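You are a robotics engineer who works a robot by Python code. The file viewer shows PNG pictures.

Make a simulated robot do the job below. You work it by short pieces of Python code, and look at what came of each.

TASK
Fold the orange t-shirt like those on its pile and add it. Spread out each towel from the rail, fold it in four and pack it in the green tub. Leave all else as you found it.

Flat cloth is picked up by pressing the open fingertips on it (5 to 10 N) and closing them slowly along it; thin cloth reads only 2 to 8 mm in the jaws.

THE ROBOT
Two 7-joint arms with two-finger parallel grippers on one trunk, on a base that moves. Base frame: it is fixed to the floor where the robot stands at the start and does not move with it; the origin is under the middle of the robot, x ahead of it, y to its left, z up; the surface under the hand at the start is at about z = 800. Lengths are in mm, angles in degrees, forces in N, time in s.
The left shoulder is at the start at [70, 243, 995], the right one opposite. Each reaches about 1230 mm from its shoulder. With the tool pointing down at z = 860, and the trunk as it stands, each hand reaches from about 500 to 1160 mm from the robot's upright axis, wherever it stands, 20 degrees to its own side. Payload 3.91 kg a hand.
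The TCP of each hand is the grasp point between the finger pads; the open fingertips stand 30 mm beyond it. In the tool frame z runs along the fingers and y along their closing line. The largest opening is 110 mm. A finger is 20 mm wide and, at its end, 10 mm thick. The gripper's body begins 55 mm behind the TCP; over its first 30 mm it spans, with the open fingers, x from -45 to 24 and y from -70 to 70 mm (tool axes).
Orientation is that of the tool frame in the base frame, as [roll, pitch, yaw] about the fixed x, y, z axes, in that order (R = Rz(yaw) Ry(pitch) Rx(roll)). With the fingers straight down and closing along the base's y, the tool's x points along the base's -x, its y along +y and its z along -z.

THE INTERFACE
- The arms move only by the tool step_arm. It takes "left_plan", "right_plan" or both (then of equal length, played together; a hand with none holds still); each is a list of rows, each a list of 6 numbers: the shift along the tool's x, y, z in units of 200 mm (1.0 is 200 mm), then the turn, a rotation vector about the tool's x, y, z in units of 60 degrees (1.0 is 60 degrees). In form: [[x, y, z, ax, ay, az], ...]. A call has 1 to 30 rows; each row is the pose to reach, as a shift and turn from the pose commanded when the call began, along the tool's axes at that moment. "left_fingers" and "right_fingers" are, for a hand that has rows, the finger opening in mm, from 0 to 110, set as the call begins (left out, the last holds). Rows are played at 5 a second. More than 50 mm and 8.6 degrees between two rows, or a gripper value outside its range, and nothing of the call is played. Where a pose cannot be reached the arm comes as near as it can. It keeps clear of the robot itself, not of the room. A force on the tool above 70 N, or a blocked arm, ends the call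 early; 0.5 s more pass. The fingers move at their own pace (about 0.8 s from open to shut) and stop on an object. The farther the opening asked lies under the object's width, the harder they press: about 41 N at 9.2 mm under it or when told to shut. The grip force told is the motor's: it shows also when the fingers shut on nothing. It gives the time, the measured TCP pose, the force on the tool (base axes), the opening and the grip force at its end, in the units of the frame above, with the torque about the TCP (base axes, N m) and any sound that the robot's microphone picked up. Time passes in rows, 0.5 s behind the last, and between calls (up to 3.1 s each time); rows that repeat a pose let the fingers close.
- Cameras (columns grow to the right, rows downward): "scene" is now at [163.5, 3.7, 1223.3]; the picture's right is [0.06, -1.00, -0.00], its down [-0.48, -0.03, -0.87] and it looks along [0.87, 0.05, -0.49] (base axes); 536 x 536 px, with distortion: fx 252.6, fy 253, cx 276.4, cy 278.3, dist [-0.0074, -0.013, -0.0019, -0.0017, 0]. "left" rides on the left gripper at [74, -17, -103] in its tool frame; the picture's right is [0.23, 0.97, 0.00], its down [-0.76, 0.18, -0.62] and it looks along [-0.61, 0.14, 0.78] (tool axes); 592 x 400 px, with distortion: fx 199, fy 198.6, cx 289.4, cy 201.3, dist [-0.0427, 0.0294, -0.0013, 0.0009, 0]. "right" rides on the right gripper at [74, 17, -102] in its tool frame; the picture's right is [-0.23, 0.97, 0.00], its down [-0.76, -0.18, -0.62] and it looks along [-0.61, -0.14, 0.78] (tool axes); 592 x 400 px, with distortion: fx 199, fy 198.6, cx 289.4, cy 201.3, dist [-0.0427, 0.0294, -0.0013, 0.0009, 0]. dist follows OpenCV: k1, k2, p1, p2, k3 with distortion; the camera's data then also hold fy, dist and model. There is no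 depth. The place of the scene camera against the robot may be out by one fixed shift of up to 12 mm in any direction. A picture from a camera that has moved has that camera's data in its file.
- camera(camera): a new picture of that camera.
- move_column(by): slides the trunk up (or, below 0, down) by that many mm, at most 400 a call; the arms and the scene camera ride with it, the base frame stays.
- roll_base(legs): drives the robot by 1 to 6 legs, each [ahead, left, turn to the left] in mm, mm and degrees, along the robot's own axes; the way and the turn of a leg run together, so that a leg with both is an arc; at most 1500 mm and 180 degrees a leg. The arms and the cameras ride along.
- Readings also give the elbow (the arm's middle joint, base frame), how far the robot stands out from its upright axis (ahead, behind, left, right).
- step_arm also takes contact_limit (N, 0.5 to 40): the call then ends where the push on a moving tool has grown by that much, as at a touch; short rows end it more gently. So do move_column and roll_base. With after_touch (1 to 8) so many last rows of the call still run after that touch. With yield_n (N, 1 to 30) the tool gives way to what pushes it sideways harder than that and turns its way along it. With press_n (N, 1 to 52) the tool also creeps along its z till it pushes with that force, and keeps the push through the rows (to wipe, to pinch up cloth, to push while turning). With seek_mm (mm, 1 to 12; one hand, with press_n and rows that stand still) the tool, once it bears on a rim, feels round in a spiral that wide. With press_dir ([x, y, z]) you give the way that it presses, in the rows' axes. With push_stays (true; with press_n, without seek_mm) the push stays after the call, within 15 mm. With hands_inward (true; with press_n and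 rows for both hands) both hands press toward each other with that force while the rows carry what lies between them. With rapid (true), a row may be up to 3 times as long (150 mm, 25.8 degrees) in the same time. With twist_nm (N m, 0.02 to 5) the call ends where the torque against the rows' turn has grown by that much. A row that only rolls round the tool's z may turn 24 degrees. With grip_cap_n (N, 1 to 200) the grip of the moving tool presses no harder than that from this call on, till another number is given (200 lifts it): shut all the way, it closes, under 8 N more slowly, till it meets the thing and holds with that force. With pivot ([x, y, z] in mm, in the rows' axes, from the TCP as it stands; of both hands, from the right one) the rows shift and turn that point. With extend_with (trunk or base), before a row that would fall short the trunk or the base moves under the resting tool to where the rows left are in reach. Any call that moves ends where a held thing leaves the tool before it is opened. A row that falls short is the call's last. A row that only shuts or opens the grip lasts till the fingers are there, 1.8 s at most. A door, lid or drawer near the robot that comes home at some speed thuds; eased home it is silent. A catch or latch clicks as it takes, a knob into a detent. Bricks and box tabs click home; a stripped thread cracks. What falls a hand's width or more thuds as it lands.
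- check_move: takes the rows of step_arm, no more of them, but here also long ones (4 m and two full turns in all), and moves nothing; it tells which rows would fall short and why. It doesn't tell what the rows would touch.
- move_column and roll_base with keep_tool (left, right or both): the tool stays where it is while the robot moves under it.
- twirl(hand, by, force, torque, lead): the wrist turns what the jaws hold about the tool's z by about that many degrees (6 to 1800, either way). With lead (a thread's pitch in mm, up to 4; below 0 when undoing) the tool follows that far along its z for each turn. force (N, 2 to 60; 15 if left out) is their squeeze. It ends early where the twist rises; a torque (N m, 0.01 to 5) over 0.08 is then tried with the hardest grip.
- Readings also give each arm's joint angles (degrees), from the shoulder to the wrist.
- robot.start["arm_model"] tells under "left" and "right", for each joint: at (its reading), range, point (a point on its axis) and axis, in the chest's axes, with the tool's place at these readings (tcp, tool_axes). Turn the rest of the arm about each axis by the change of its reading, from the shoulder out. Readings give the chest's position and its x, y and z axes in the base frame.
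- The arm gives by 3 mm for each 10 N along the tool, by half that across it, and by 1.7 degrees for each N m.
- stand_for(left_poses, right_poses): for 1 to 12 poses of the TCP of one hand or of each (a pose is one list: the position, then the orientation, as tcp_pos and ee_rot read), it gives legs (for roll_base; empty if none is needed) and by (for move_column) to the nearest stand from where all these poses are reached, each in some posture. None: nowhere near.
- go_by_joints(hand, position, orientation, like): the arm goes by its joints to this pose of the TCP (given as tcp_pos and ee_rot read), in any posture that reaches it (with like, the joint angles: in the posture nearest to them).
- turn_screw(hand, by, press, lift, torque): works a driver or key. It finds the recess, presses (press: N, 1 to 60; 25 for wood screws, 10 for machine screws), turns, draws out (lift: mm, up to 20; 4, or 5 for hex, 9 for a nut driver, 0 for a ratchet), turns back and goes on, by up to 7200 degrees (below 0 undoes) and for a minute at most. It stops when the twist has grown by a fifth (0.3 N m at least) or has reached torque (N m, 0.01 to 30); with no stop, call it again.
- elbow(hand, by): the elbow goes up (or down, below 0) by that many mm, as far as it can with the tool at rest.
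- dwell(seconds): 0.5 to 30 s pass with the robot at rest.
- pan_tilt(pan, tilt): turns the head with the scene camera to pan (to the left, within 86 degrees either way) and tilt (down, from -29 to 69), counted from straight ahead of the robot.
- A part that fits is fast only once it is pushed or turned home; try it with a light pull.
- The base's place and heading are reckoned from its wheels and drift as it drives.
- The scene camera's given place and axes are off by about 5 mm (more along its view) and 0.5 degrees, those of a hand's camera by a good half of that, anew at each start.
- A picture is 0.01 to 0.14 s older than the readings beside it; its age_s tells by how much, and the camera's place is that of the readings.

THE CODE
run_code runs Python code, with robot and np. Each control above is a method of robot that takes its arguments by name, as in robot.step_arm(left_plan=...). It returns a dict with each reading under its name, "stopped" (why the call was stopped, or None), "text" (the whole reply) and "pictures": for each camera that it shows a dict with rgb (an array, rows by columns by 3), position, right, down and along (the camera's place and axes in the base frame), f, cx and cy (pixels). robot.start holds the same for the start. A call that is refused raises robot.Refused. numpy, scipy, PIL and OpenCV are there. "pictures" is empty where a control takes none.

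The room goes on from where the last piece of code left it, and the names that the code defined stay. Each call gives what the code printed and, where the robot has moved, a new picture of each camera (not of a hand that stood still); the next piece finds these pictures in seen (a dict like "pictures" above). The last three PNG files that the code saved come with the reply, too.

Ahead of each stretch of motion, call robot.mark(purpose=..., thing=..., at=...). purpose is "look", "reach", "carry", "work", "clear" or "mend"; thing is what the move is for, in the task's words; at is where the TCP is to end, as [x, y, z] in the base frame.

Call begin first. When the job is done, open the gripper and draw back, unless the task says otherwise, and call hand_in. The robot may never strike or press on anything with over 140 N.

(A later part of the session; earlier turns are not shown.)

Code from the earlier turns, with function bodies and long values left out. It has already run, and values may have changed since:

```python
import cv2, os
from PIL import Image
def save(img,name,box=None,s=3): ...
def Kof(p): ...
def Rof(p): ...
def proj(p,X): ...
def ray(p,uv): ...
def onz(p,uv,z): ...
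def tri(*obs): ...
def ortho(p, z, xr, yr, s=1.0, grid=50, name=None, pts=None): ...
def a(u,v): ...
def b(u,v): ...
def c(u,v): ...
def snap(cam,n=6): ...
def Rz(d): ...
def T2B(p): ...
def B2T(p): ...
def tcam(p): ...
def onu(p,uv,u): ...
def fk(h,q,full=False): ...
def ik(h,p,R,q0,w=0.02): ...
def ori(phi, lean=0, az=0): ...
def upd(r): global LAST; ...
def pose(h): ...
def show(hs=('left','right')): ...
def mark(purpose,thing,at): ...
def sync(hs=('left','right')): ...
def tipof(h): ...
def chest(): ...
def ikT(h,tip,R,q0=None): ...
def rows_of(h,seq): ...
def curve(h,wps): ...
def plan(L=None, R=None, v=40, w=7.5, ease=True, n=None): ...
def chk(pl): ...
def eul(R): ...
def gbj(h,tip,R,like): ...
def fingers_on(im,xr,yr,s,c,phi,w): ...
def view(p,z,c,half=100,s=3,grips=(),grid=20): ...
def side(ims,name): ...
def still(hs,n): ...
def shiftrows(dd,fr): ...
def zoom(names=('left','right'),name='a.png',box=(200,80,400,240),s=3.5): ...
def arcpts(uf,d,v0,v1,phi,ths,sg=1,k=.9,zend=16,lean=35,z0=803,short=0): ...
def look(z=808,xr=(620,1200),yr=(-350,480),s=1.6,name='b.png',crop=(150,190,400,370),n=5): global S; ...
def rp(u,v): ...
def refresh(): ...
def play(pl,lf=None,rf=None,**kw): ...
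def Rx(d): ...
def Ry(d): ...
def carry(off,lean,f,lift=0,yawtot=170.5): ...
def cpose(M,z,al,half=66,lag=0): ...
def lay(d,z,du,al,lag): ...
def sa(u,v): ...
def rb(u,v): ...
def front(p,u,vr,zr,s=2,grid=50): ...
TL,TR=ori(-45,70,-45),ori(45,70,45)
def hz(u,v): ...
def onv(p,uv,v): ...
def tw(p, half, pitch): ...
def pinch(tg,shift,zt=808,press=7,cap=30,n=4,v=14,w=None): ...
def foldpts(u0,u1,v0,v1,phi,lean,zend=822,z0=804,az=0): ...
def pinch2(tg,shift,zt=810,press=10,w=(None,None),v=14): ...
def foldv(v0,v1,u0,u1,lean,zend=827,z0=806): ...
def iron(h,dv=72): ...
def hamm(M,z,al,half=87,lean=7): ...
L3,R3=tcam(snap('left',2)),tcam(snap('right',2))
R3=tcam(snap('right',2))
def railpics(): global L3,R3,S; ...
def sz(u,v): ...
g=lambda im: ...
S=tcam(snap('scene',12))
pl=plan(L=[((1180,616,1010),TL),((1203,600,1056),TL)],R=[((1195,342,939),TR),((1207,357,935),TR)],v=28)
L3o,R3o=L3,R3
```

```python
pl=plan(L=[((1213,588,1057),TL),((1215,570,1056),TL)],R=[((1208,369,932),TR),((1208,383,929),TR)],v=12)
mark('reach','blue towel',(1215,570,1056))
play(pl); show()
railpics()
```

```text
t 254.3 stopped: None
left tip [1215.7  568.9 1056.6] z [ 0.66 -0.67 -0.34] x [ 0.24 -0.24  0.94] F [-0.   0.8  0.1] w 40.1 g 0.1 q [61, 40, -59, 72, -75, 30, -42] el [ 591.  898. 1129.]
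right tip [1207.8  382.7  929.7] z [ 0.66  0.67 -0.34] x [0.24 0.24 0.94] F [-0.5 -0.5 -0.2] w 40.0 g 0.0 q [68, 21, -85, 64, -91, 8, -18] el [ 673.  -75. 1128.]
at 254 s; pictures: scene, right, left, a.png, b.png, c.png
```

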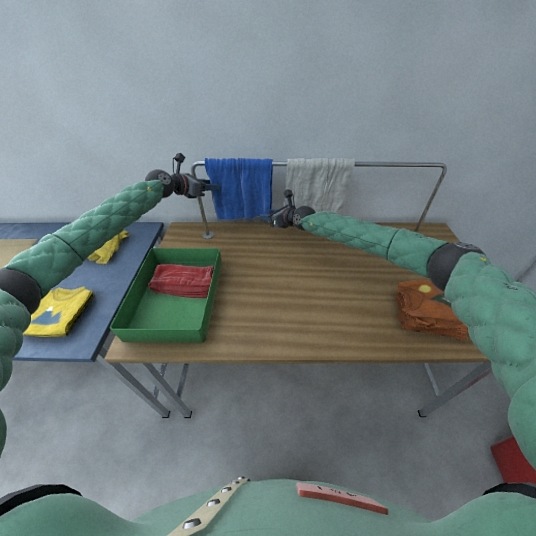

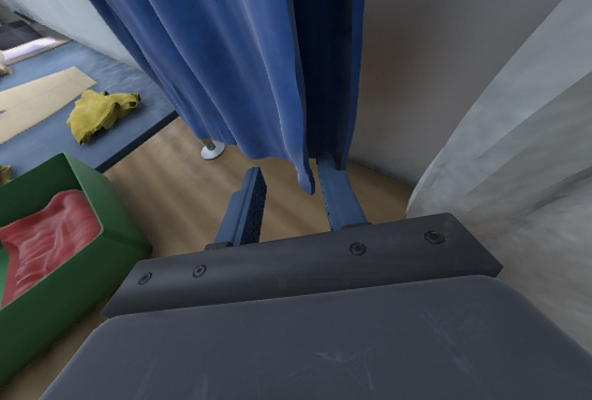

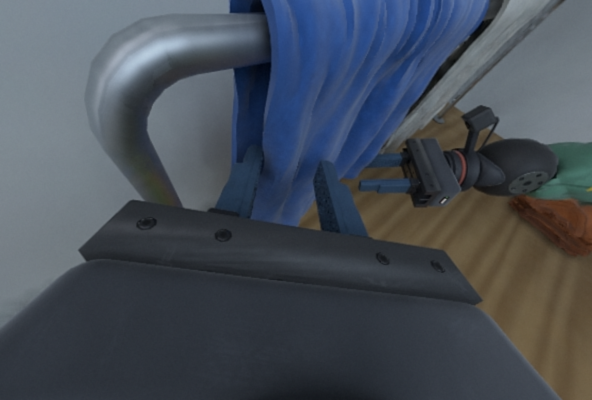

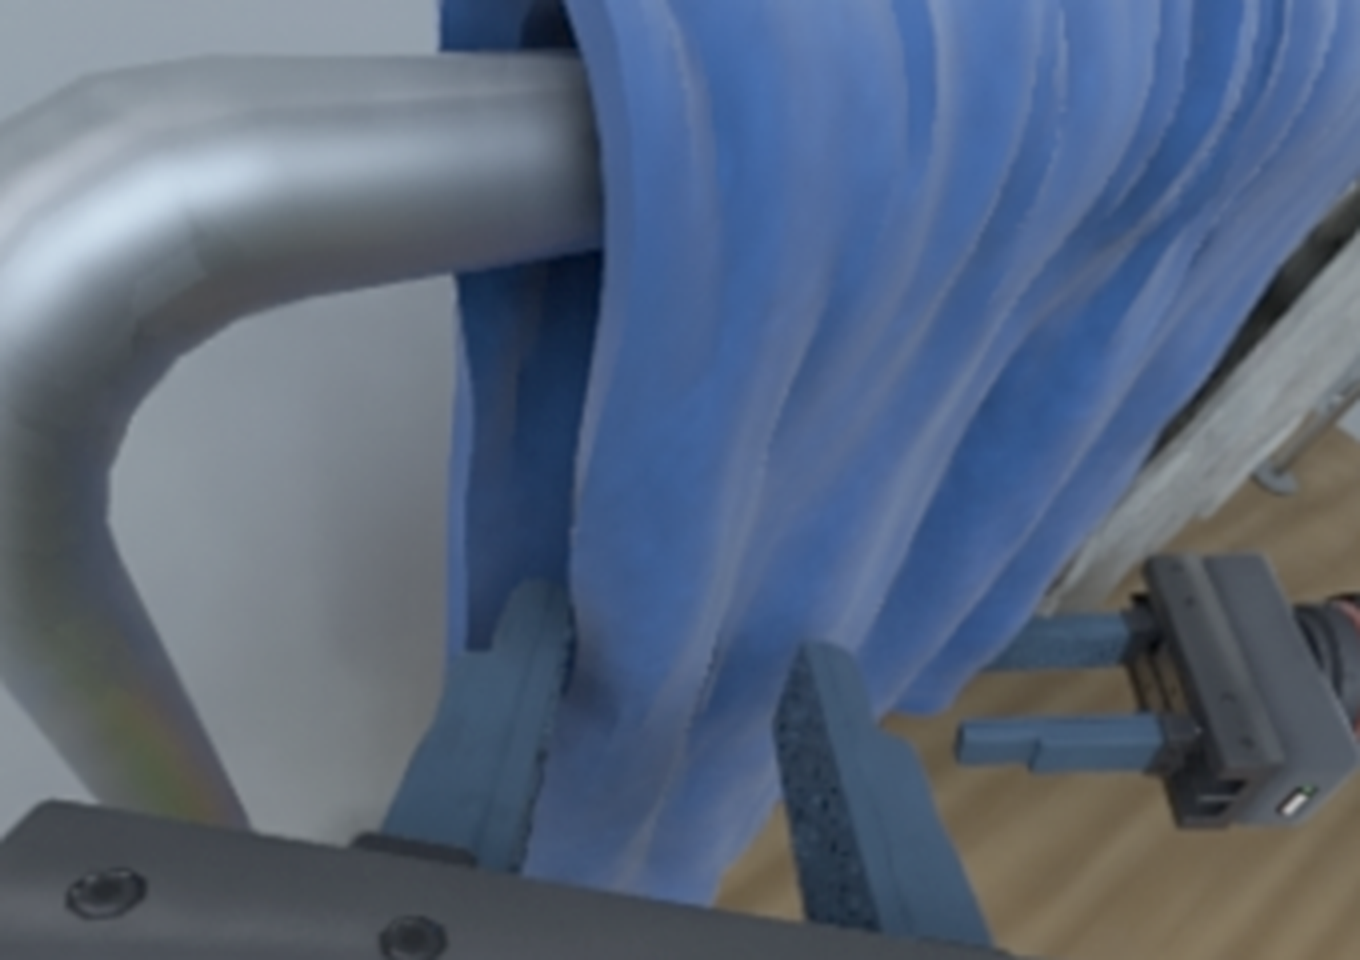

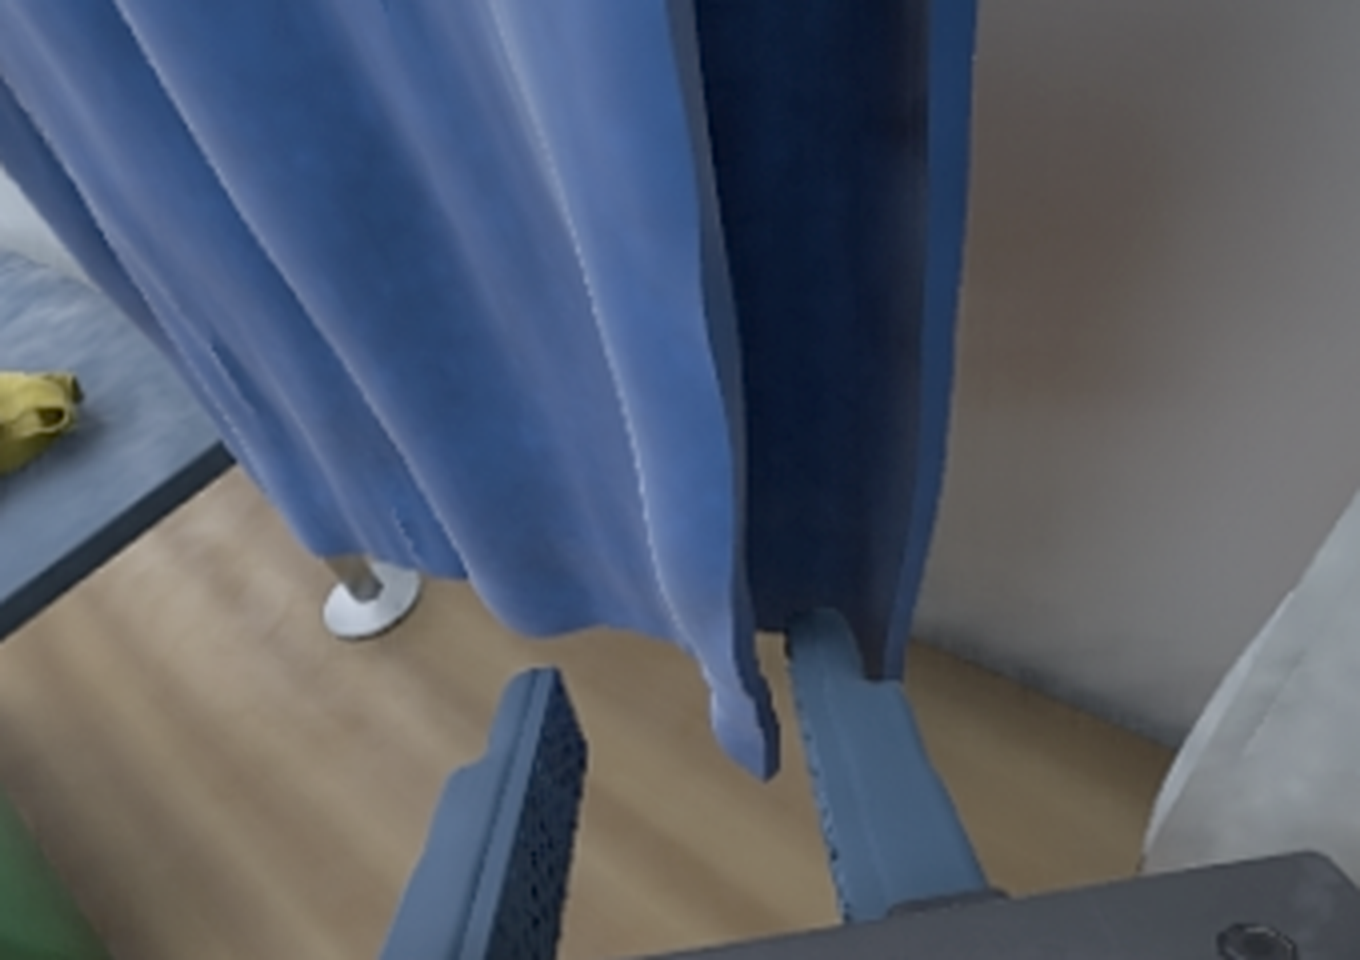

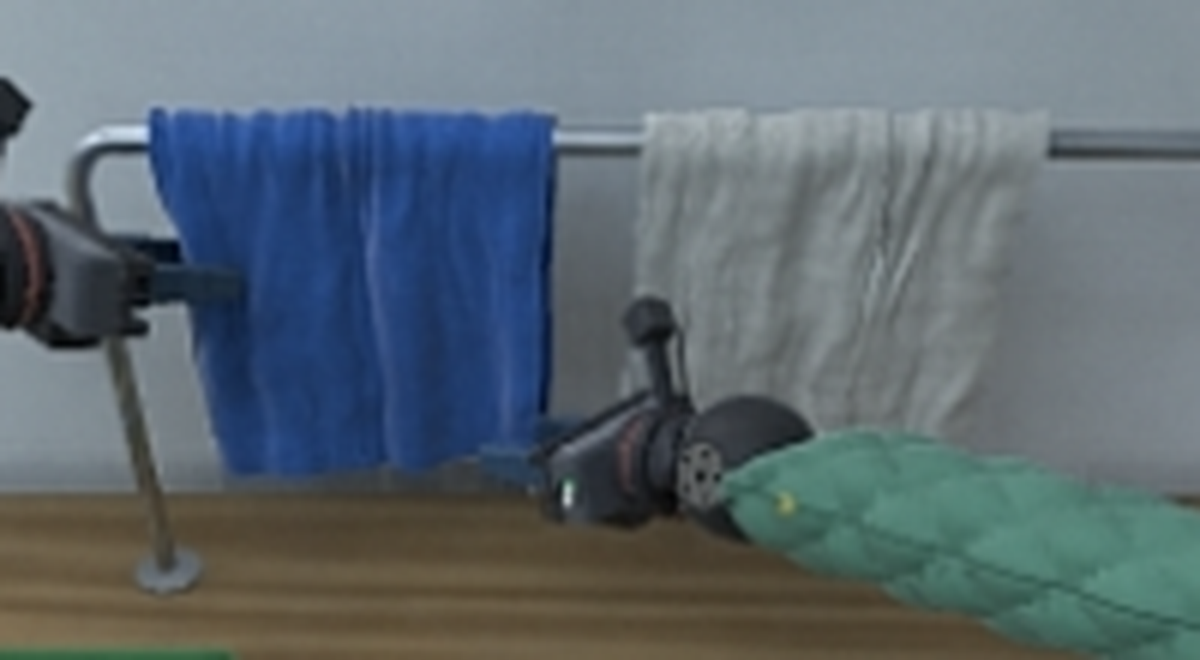

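```python
pr,_=tipof('right')
pl=plan(L=[((1228,569,1054),TL)],R=[(pr+5*TR[:,2],TR)],n=3,ease=False)
mark('reach','blue towel',(1228,569,1054))
play(pl,rf=0,grip_cap_n=30); show()
railpics()
```

```text
t 255.9 stopped: None
left tip [1228.7  567.8 1054.4] z [ 0.66 -0.67 -0.34] x [ 0.24 -0.24  0.94] F [-0.2  0.6  0.1] w 40.1 g 0.0 q [62, 38, -58, 69, -74, 31, -44] el [ 599.  886. 1127.]
right tip [1211.5  386.4  928.1] z [ 0.66  0.67 -0.34] x [0.24 0.24 0.94] F [-0.3 -0.8 -0.2] w 3.0 g 26.1 q [68, 21, -85, 63, -91, 8, -17] el [ 675.  -69. 1128.]
at 257 s; pictures: scene, right, left, a.png, b.png, c.png
```

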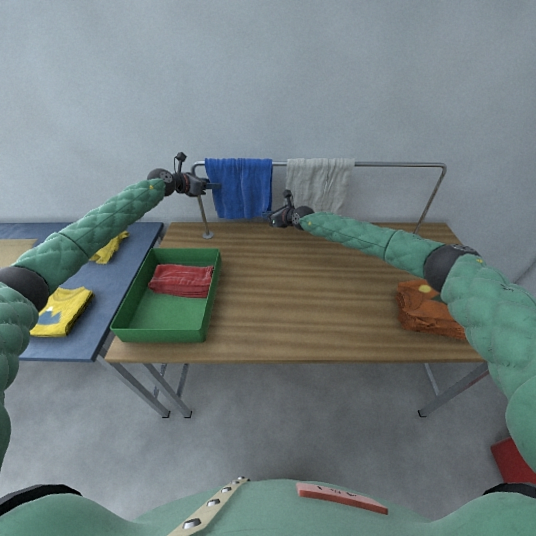

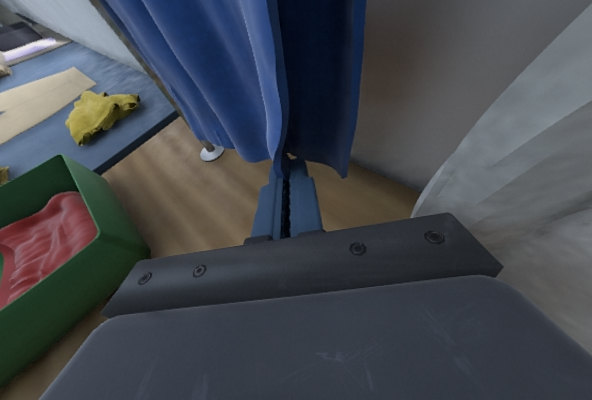

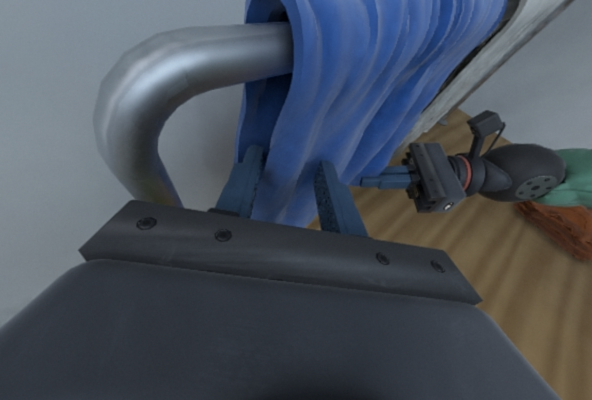

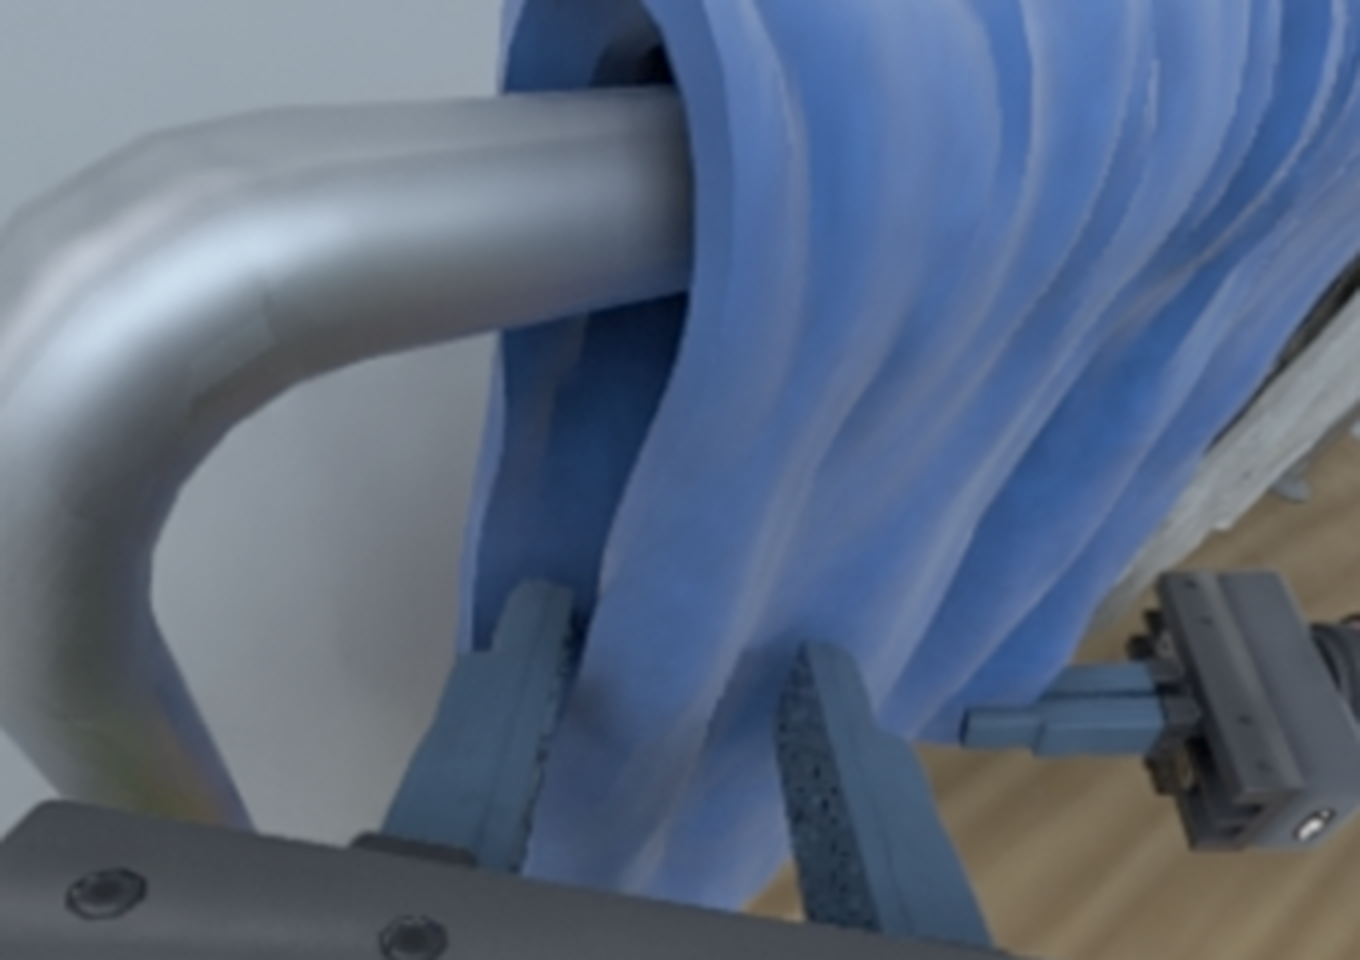

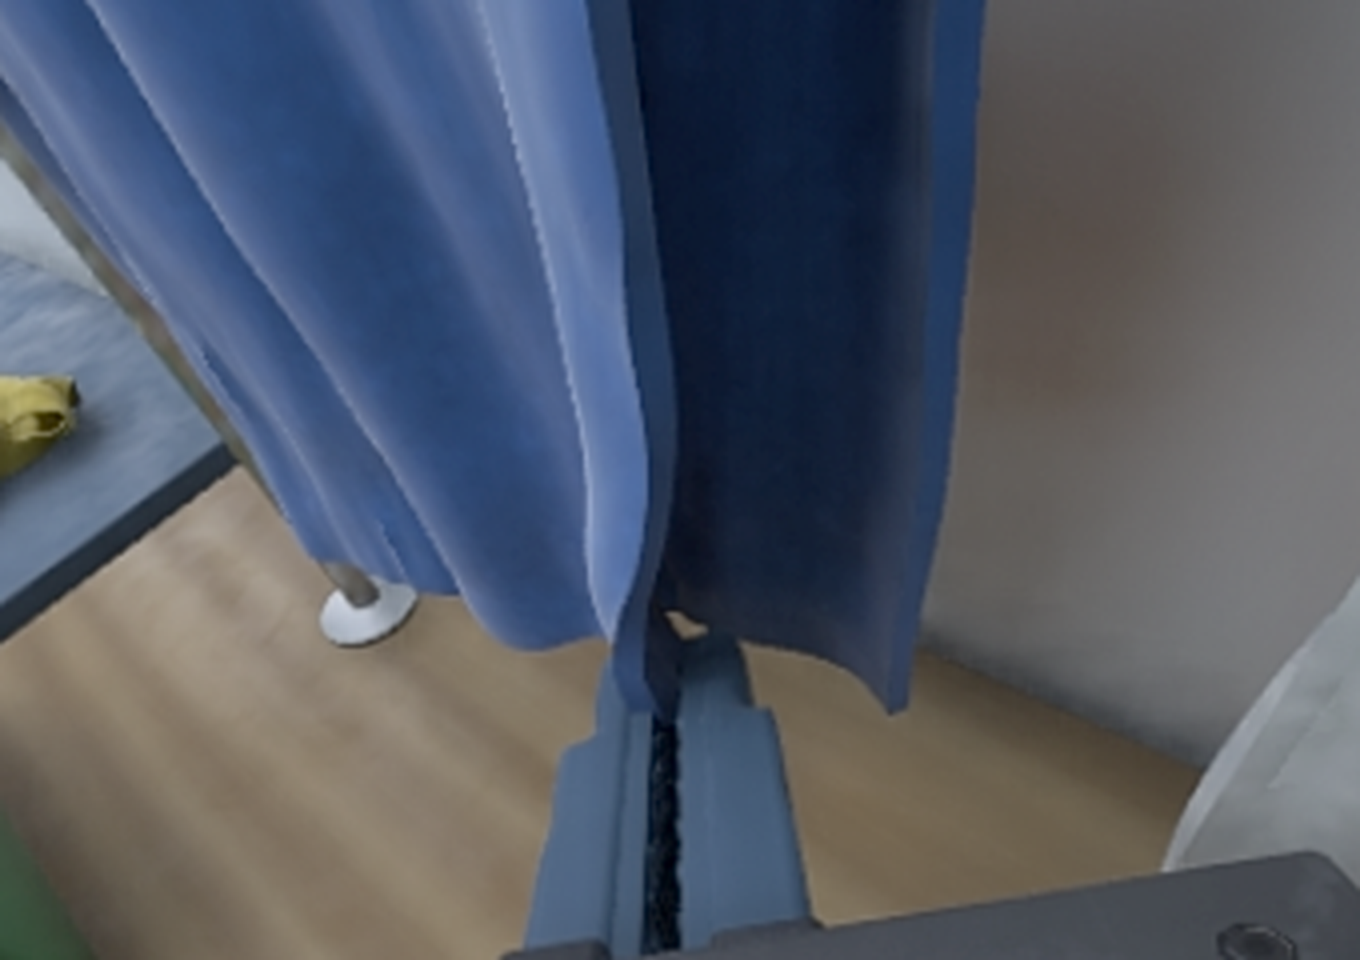

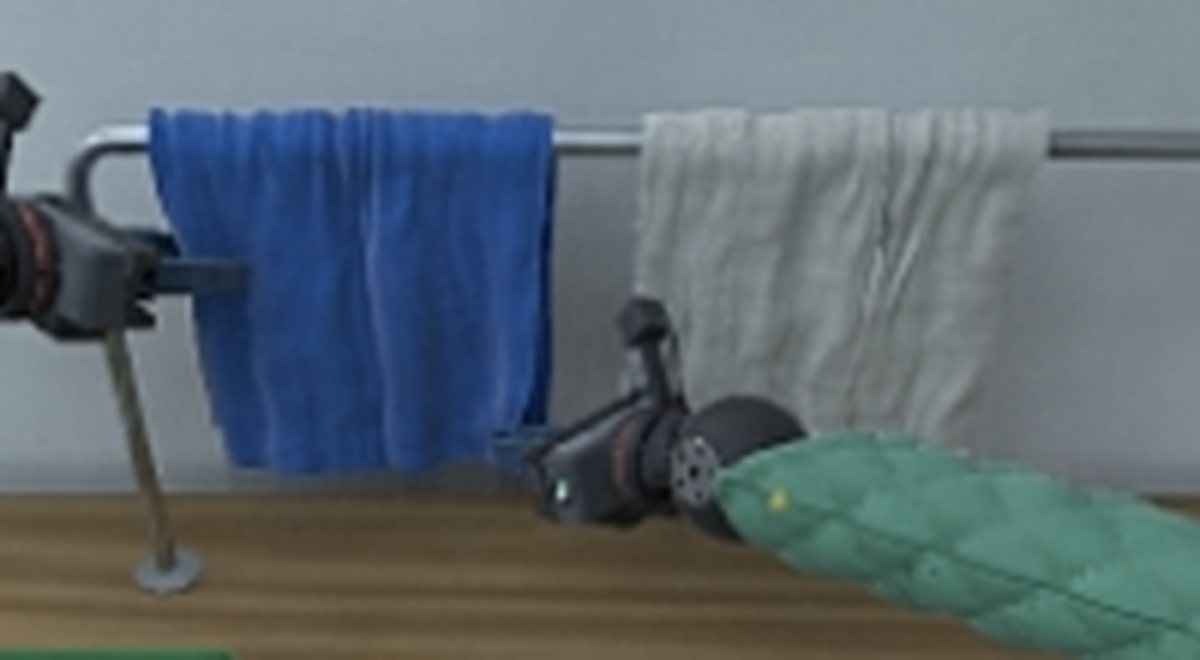

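```python
pL,RL=tipof('left')
pts=[(690,300),(665,400),(635,470),(610,540),(598,610),(582,670),(560,720),(535,800)]
for vv in (590,596,602): print(vv,[onv(L3,hz(*p),vv)[0].round(0).tolist() for p in pts])
S=tcam(snap('scene',12))
save(g(S['rgb']),'c.png',(188,152,248,226),16)
im=np.array(Image.fromarray(g(L3['rgb']).astype(np.uint8)).crop((220,100,360,230)).resize((140*8,130*8),Image.LANCZOS))
yy=RL[:,1]*np.sign(RL[0,1])
for al in (0,10,20,30,40):
    for xx in (10,-10):
        q=proj(L3,[pL+20*yy-al*RL[:,2]+xx*RL[:,0]])[0]
        cv2.circle(im,(int((q[0]-220+.5)*8),int((q[1]-100+.5)*8)),4,(255,0,0) if xx>0 else (255,255,0),-1)
Image.fromarray(im).save('a.png')
```

```text
590 [[1225.0, 590.0, 1131.0], [1226.0, 590.0, 1120.0], [1228.0, 590.0, 1110.0], [1230.0, 590.0, 1098.0], [1230.0, 590.0, 1085.0], [1231.0, 590.0, 1070.0], [1234.0, 590.0, 1053.0], [1239.0, 590.0, 1019.0]]
596 [[1220.0, 596.0, 1134.0], [1220.0, 596.0, 1125.0], [1222.0, 596.0, 1116.0], [1224.0, 596.0, 1105.0], [1224.0, 596.0, 1093.0], [1225.0, 596.0, 1080.0], [1228.0, 596.0, 1065.0], [1232.0, 596.0, 1034.0]]
602 [[1214.0, 602.0, 1138.0], [1214.0, 602.0, 1130.0], [1216.0, 602.0, 1122.0], [1218.0, 602.0, 1112.0], [1218.0, 602.0, 1102.0], [1219.0, 602.0, 1090.0], [1221.0, 602.0, 1077.0], [1225.0, 602.0, 1050.0]]
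at 257 s; pictures: c.png, a.png
```

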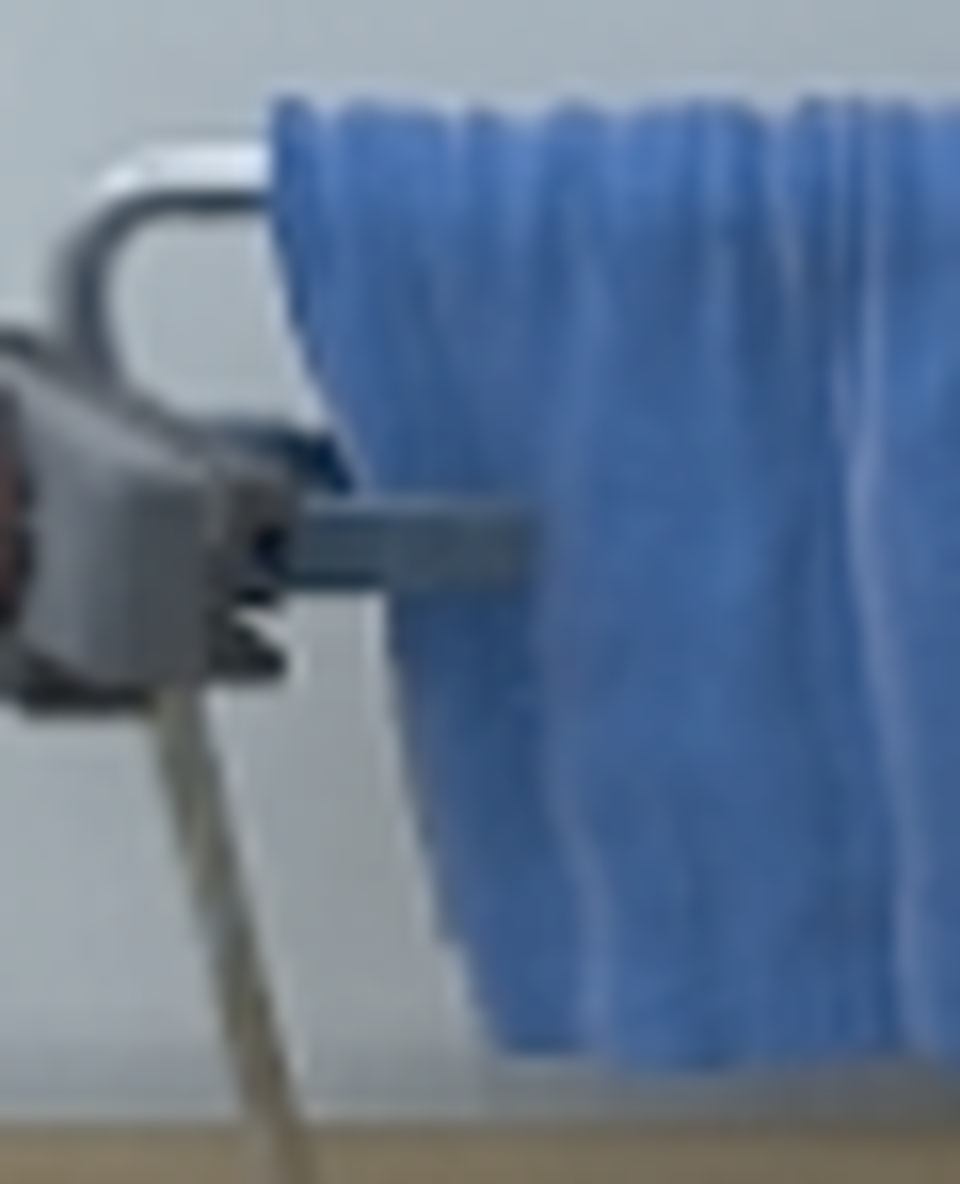

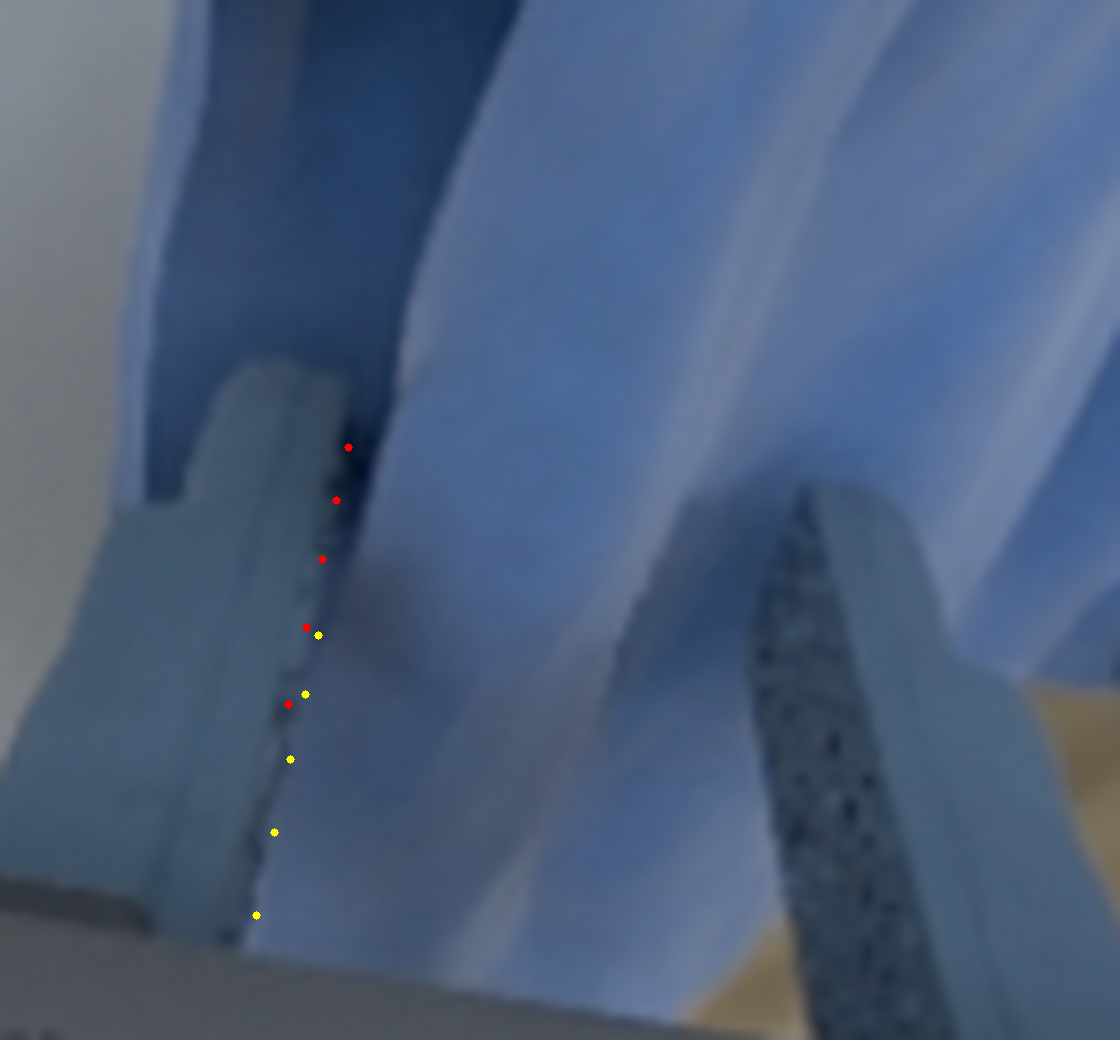

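```python
mark('reach','blue towel',(1224,578,1020))
play(plan(L=[((1215,578,1052),TL)],n=2,ease=False))
play(plan(L=[((1223,584,1046),TL),((1224,578,1020),TL)],n=4,ease=False),lf=12); show(('left',))
railpics()
```

```text
t 258.9 stopped: None
left tip [1224.6  577.1 1020.6] z [ 0.66 -0.66 -0.34] x [ 0.24 -0.24  0.94] F [-0.1  0.4  0.3] w 10.3 g 0.1 q [59, 38, -57, 68, -72, 30, -48] el [ 591.  884. 1108.]
at 259 s; pictures: scene, left, a.png, b.png, c.png
```

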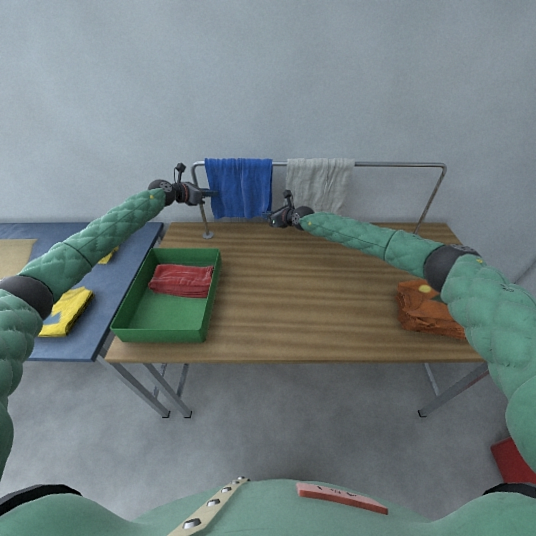

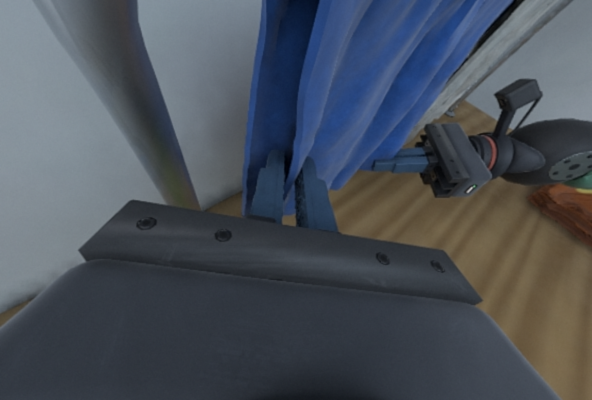

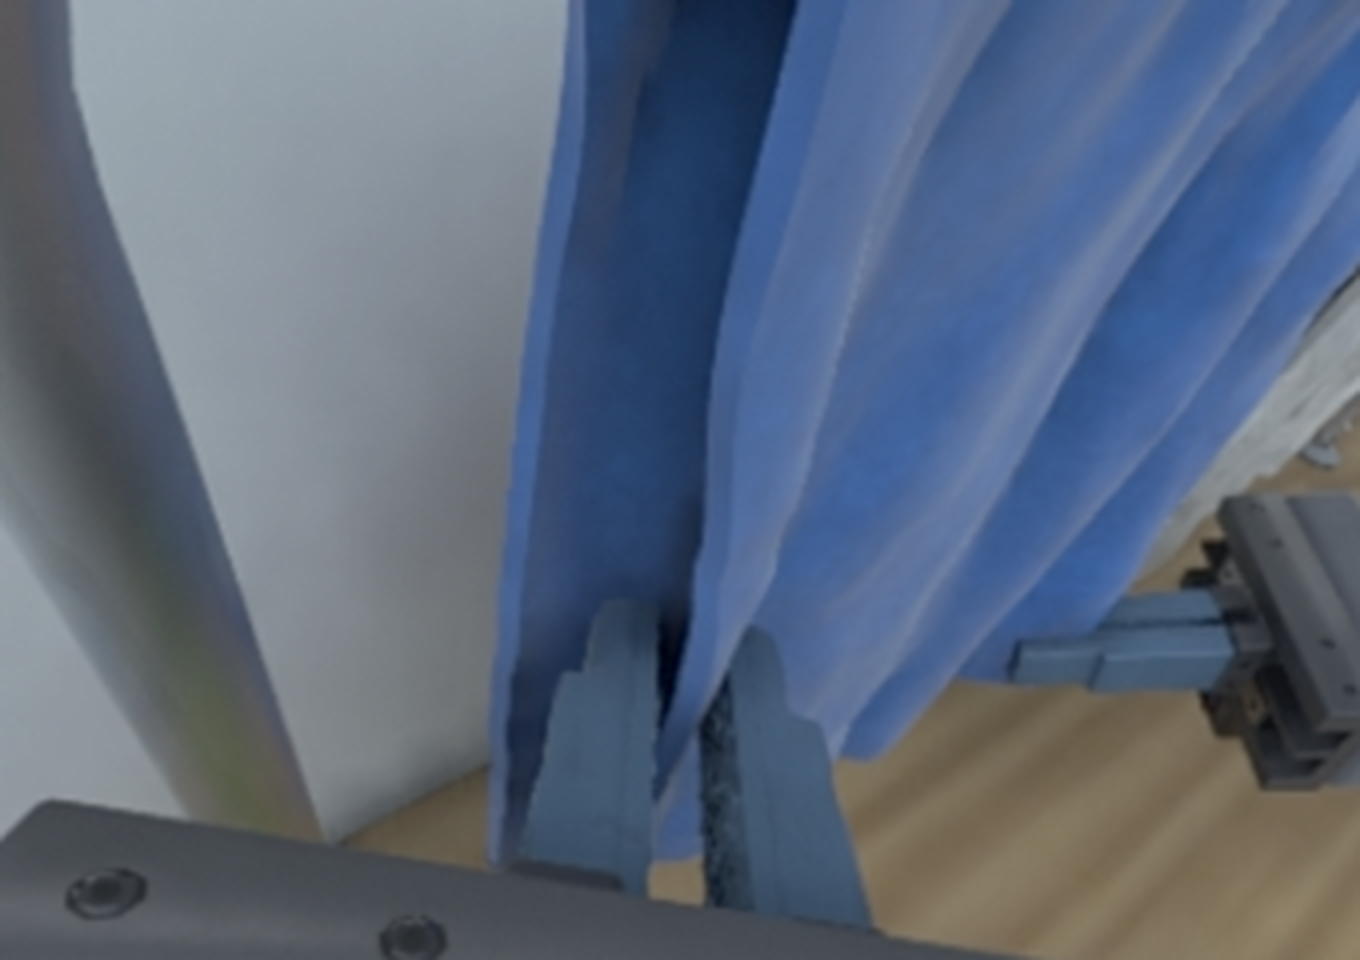

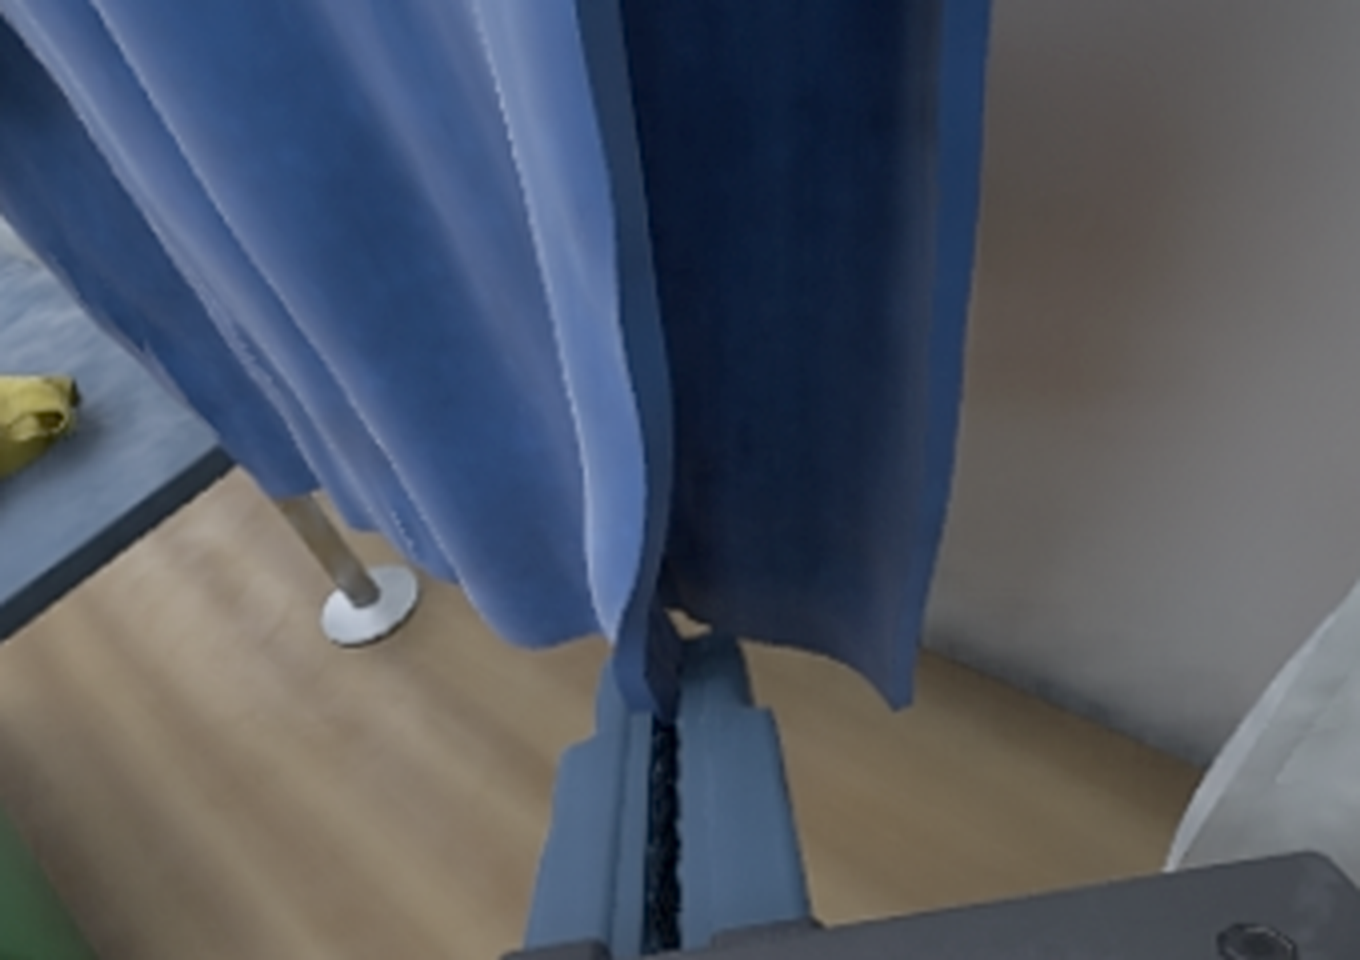

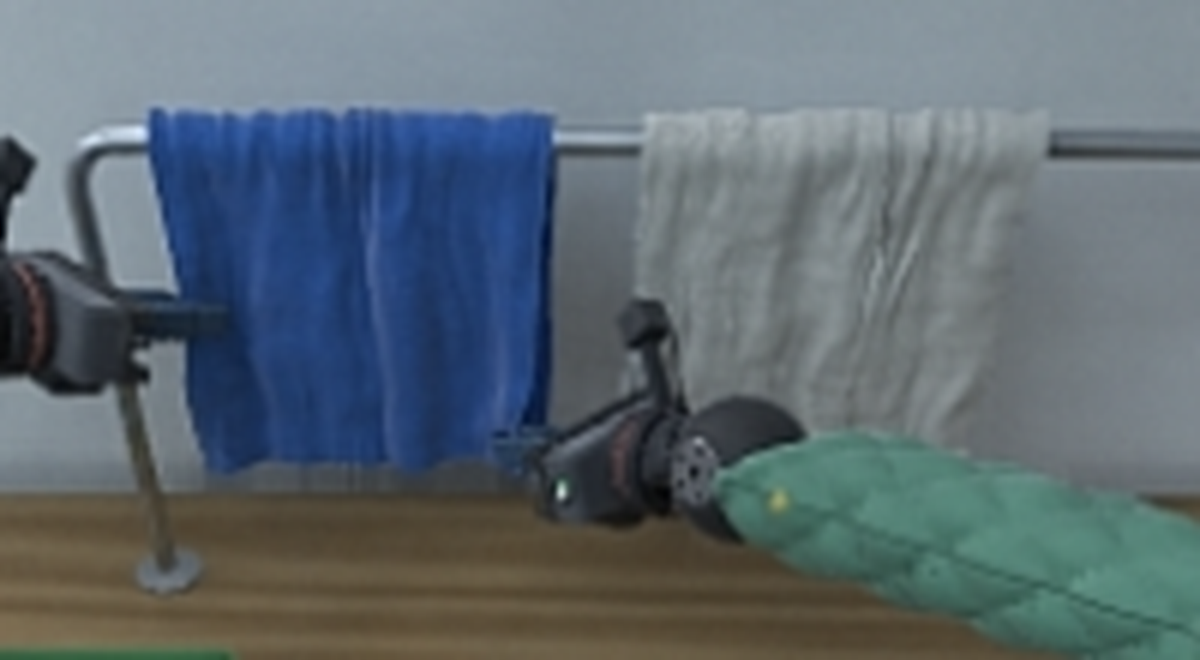

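```python
mark('reach','blue towel',(1222,573,929))
play(plan(L=[((1223,574,975),TL),((1222,573,929),TL)],v=18)); show(('left',))
railpics()
```

```text
t 261.6 stopped: None
left tip [1222.6  572.9  930. ] z [ 0.66 -0.67 -0.34] x [ 0.24 -0.24  0.94] F [0.1 0.5 0.1] w 10.3 g 0.1 q [53, 34, -53, 62, -69, 30, -60] el [ 585.  853. 1059.]
at 262 s; pictures: scene, left, a.png, b.png, c.png
```

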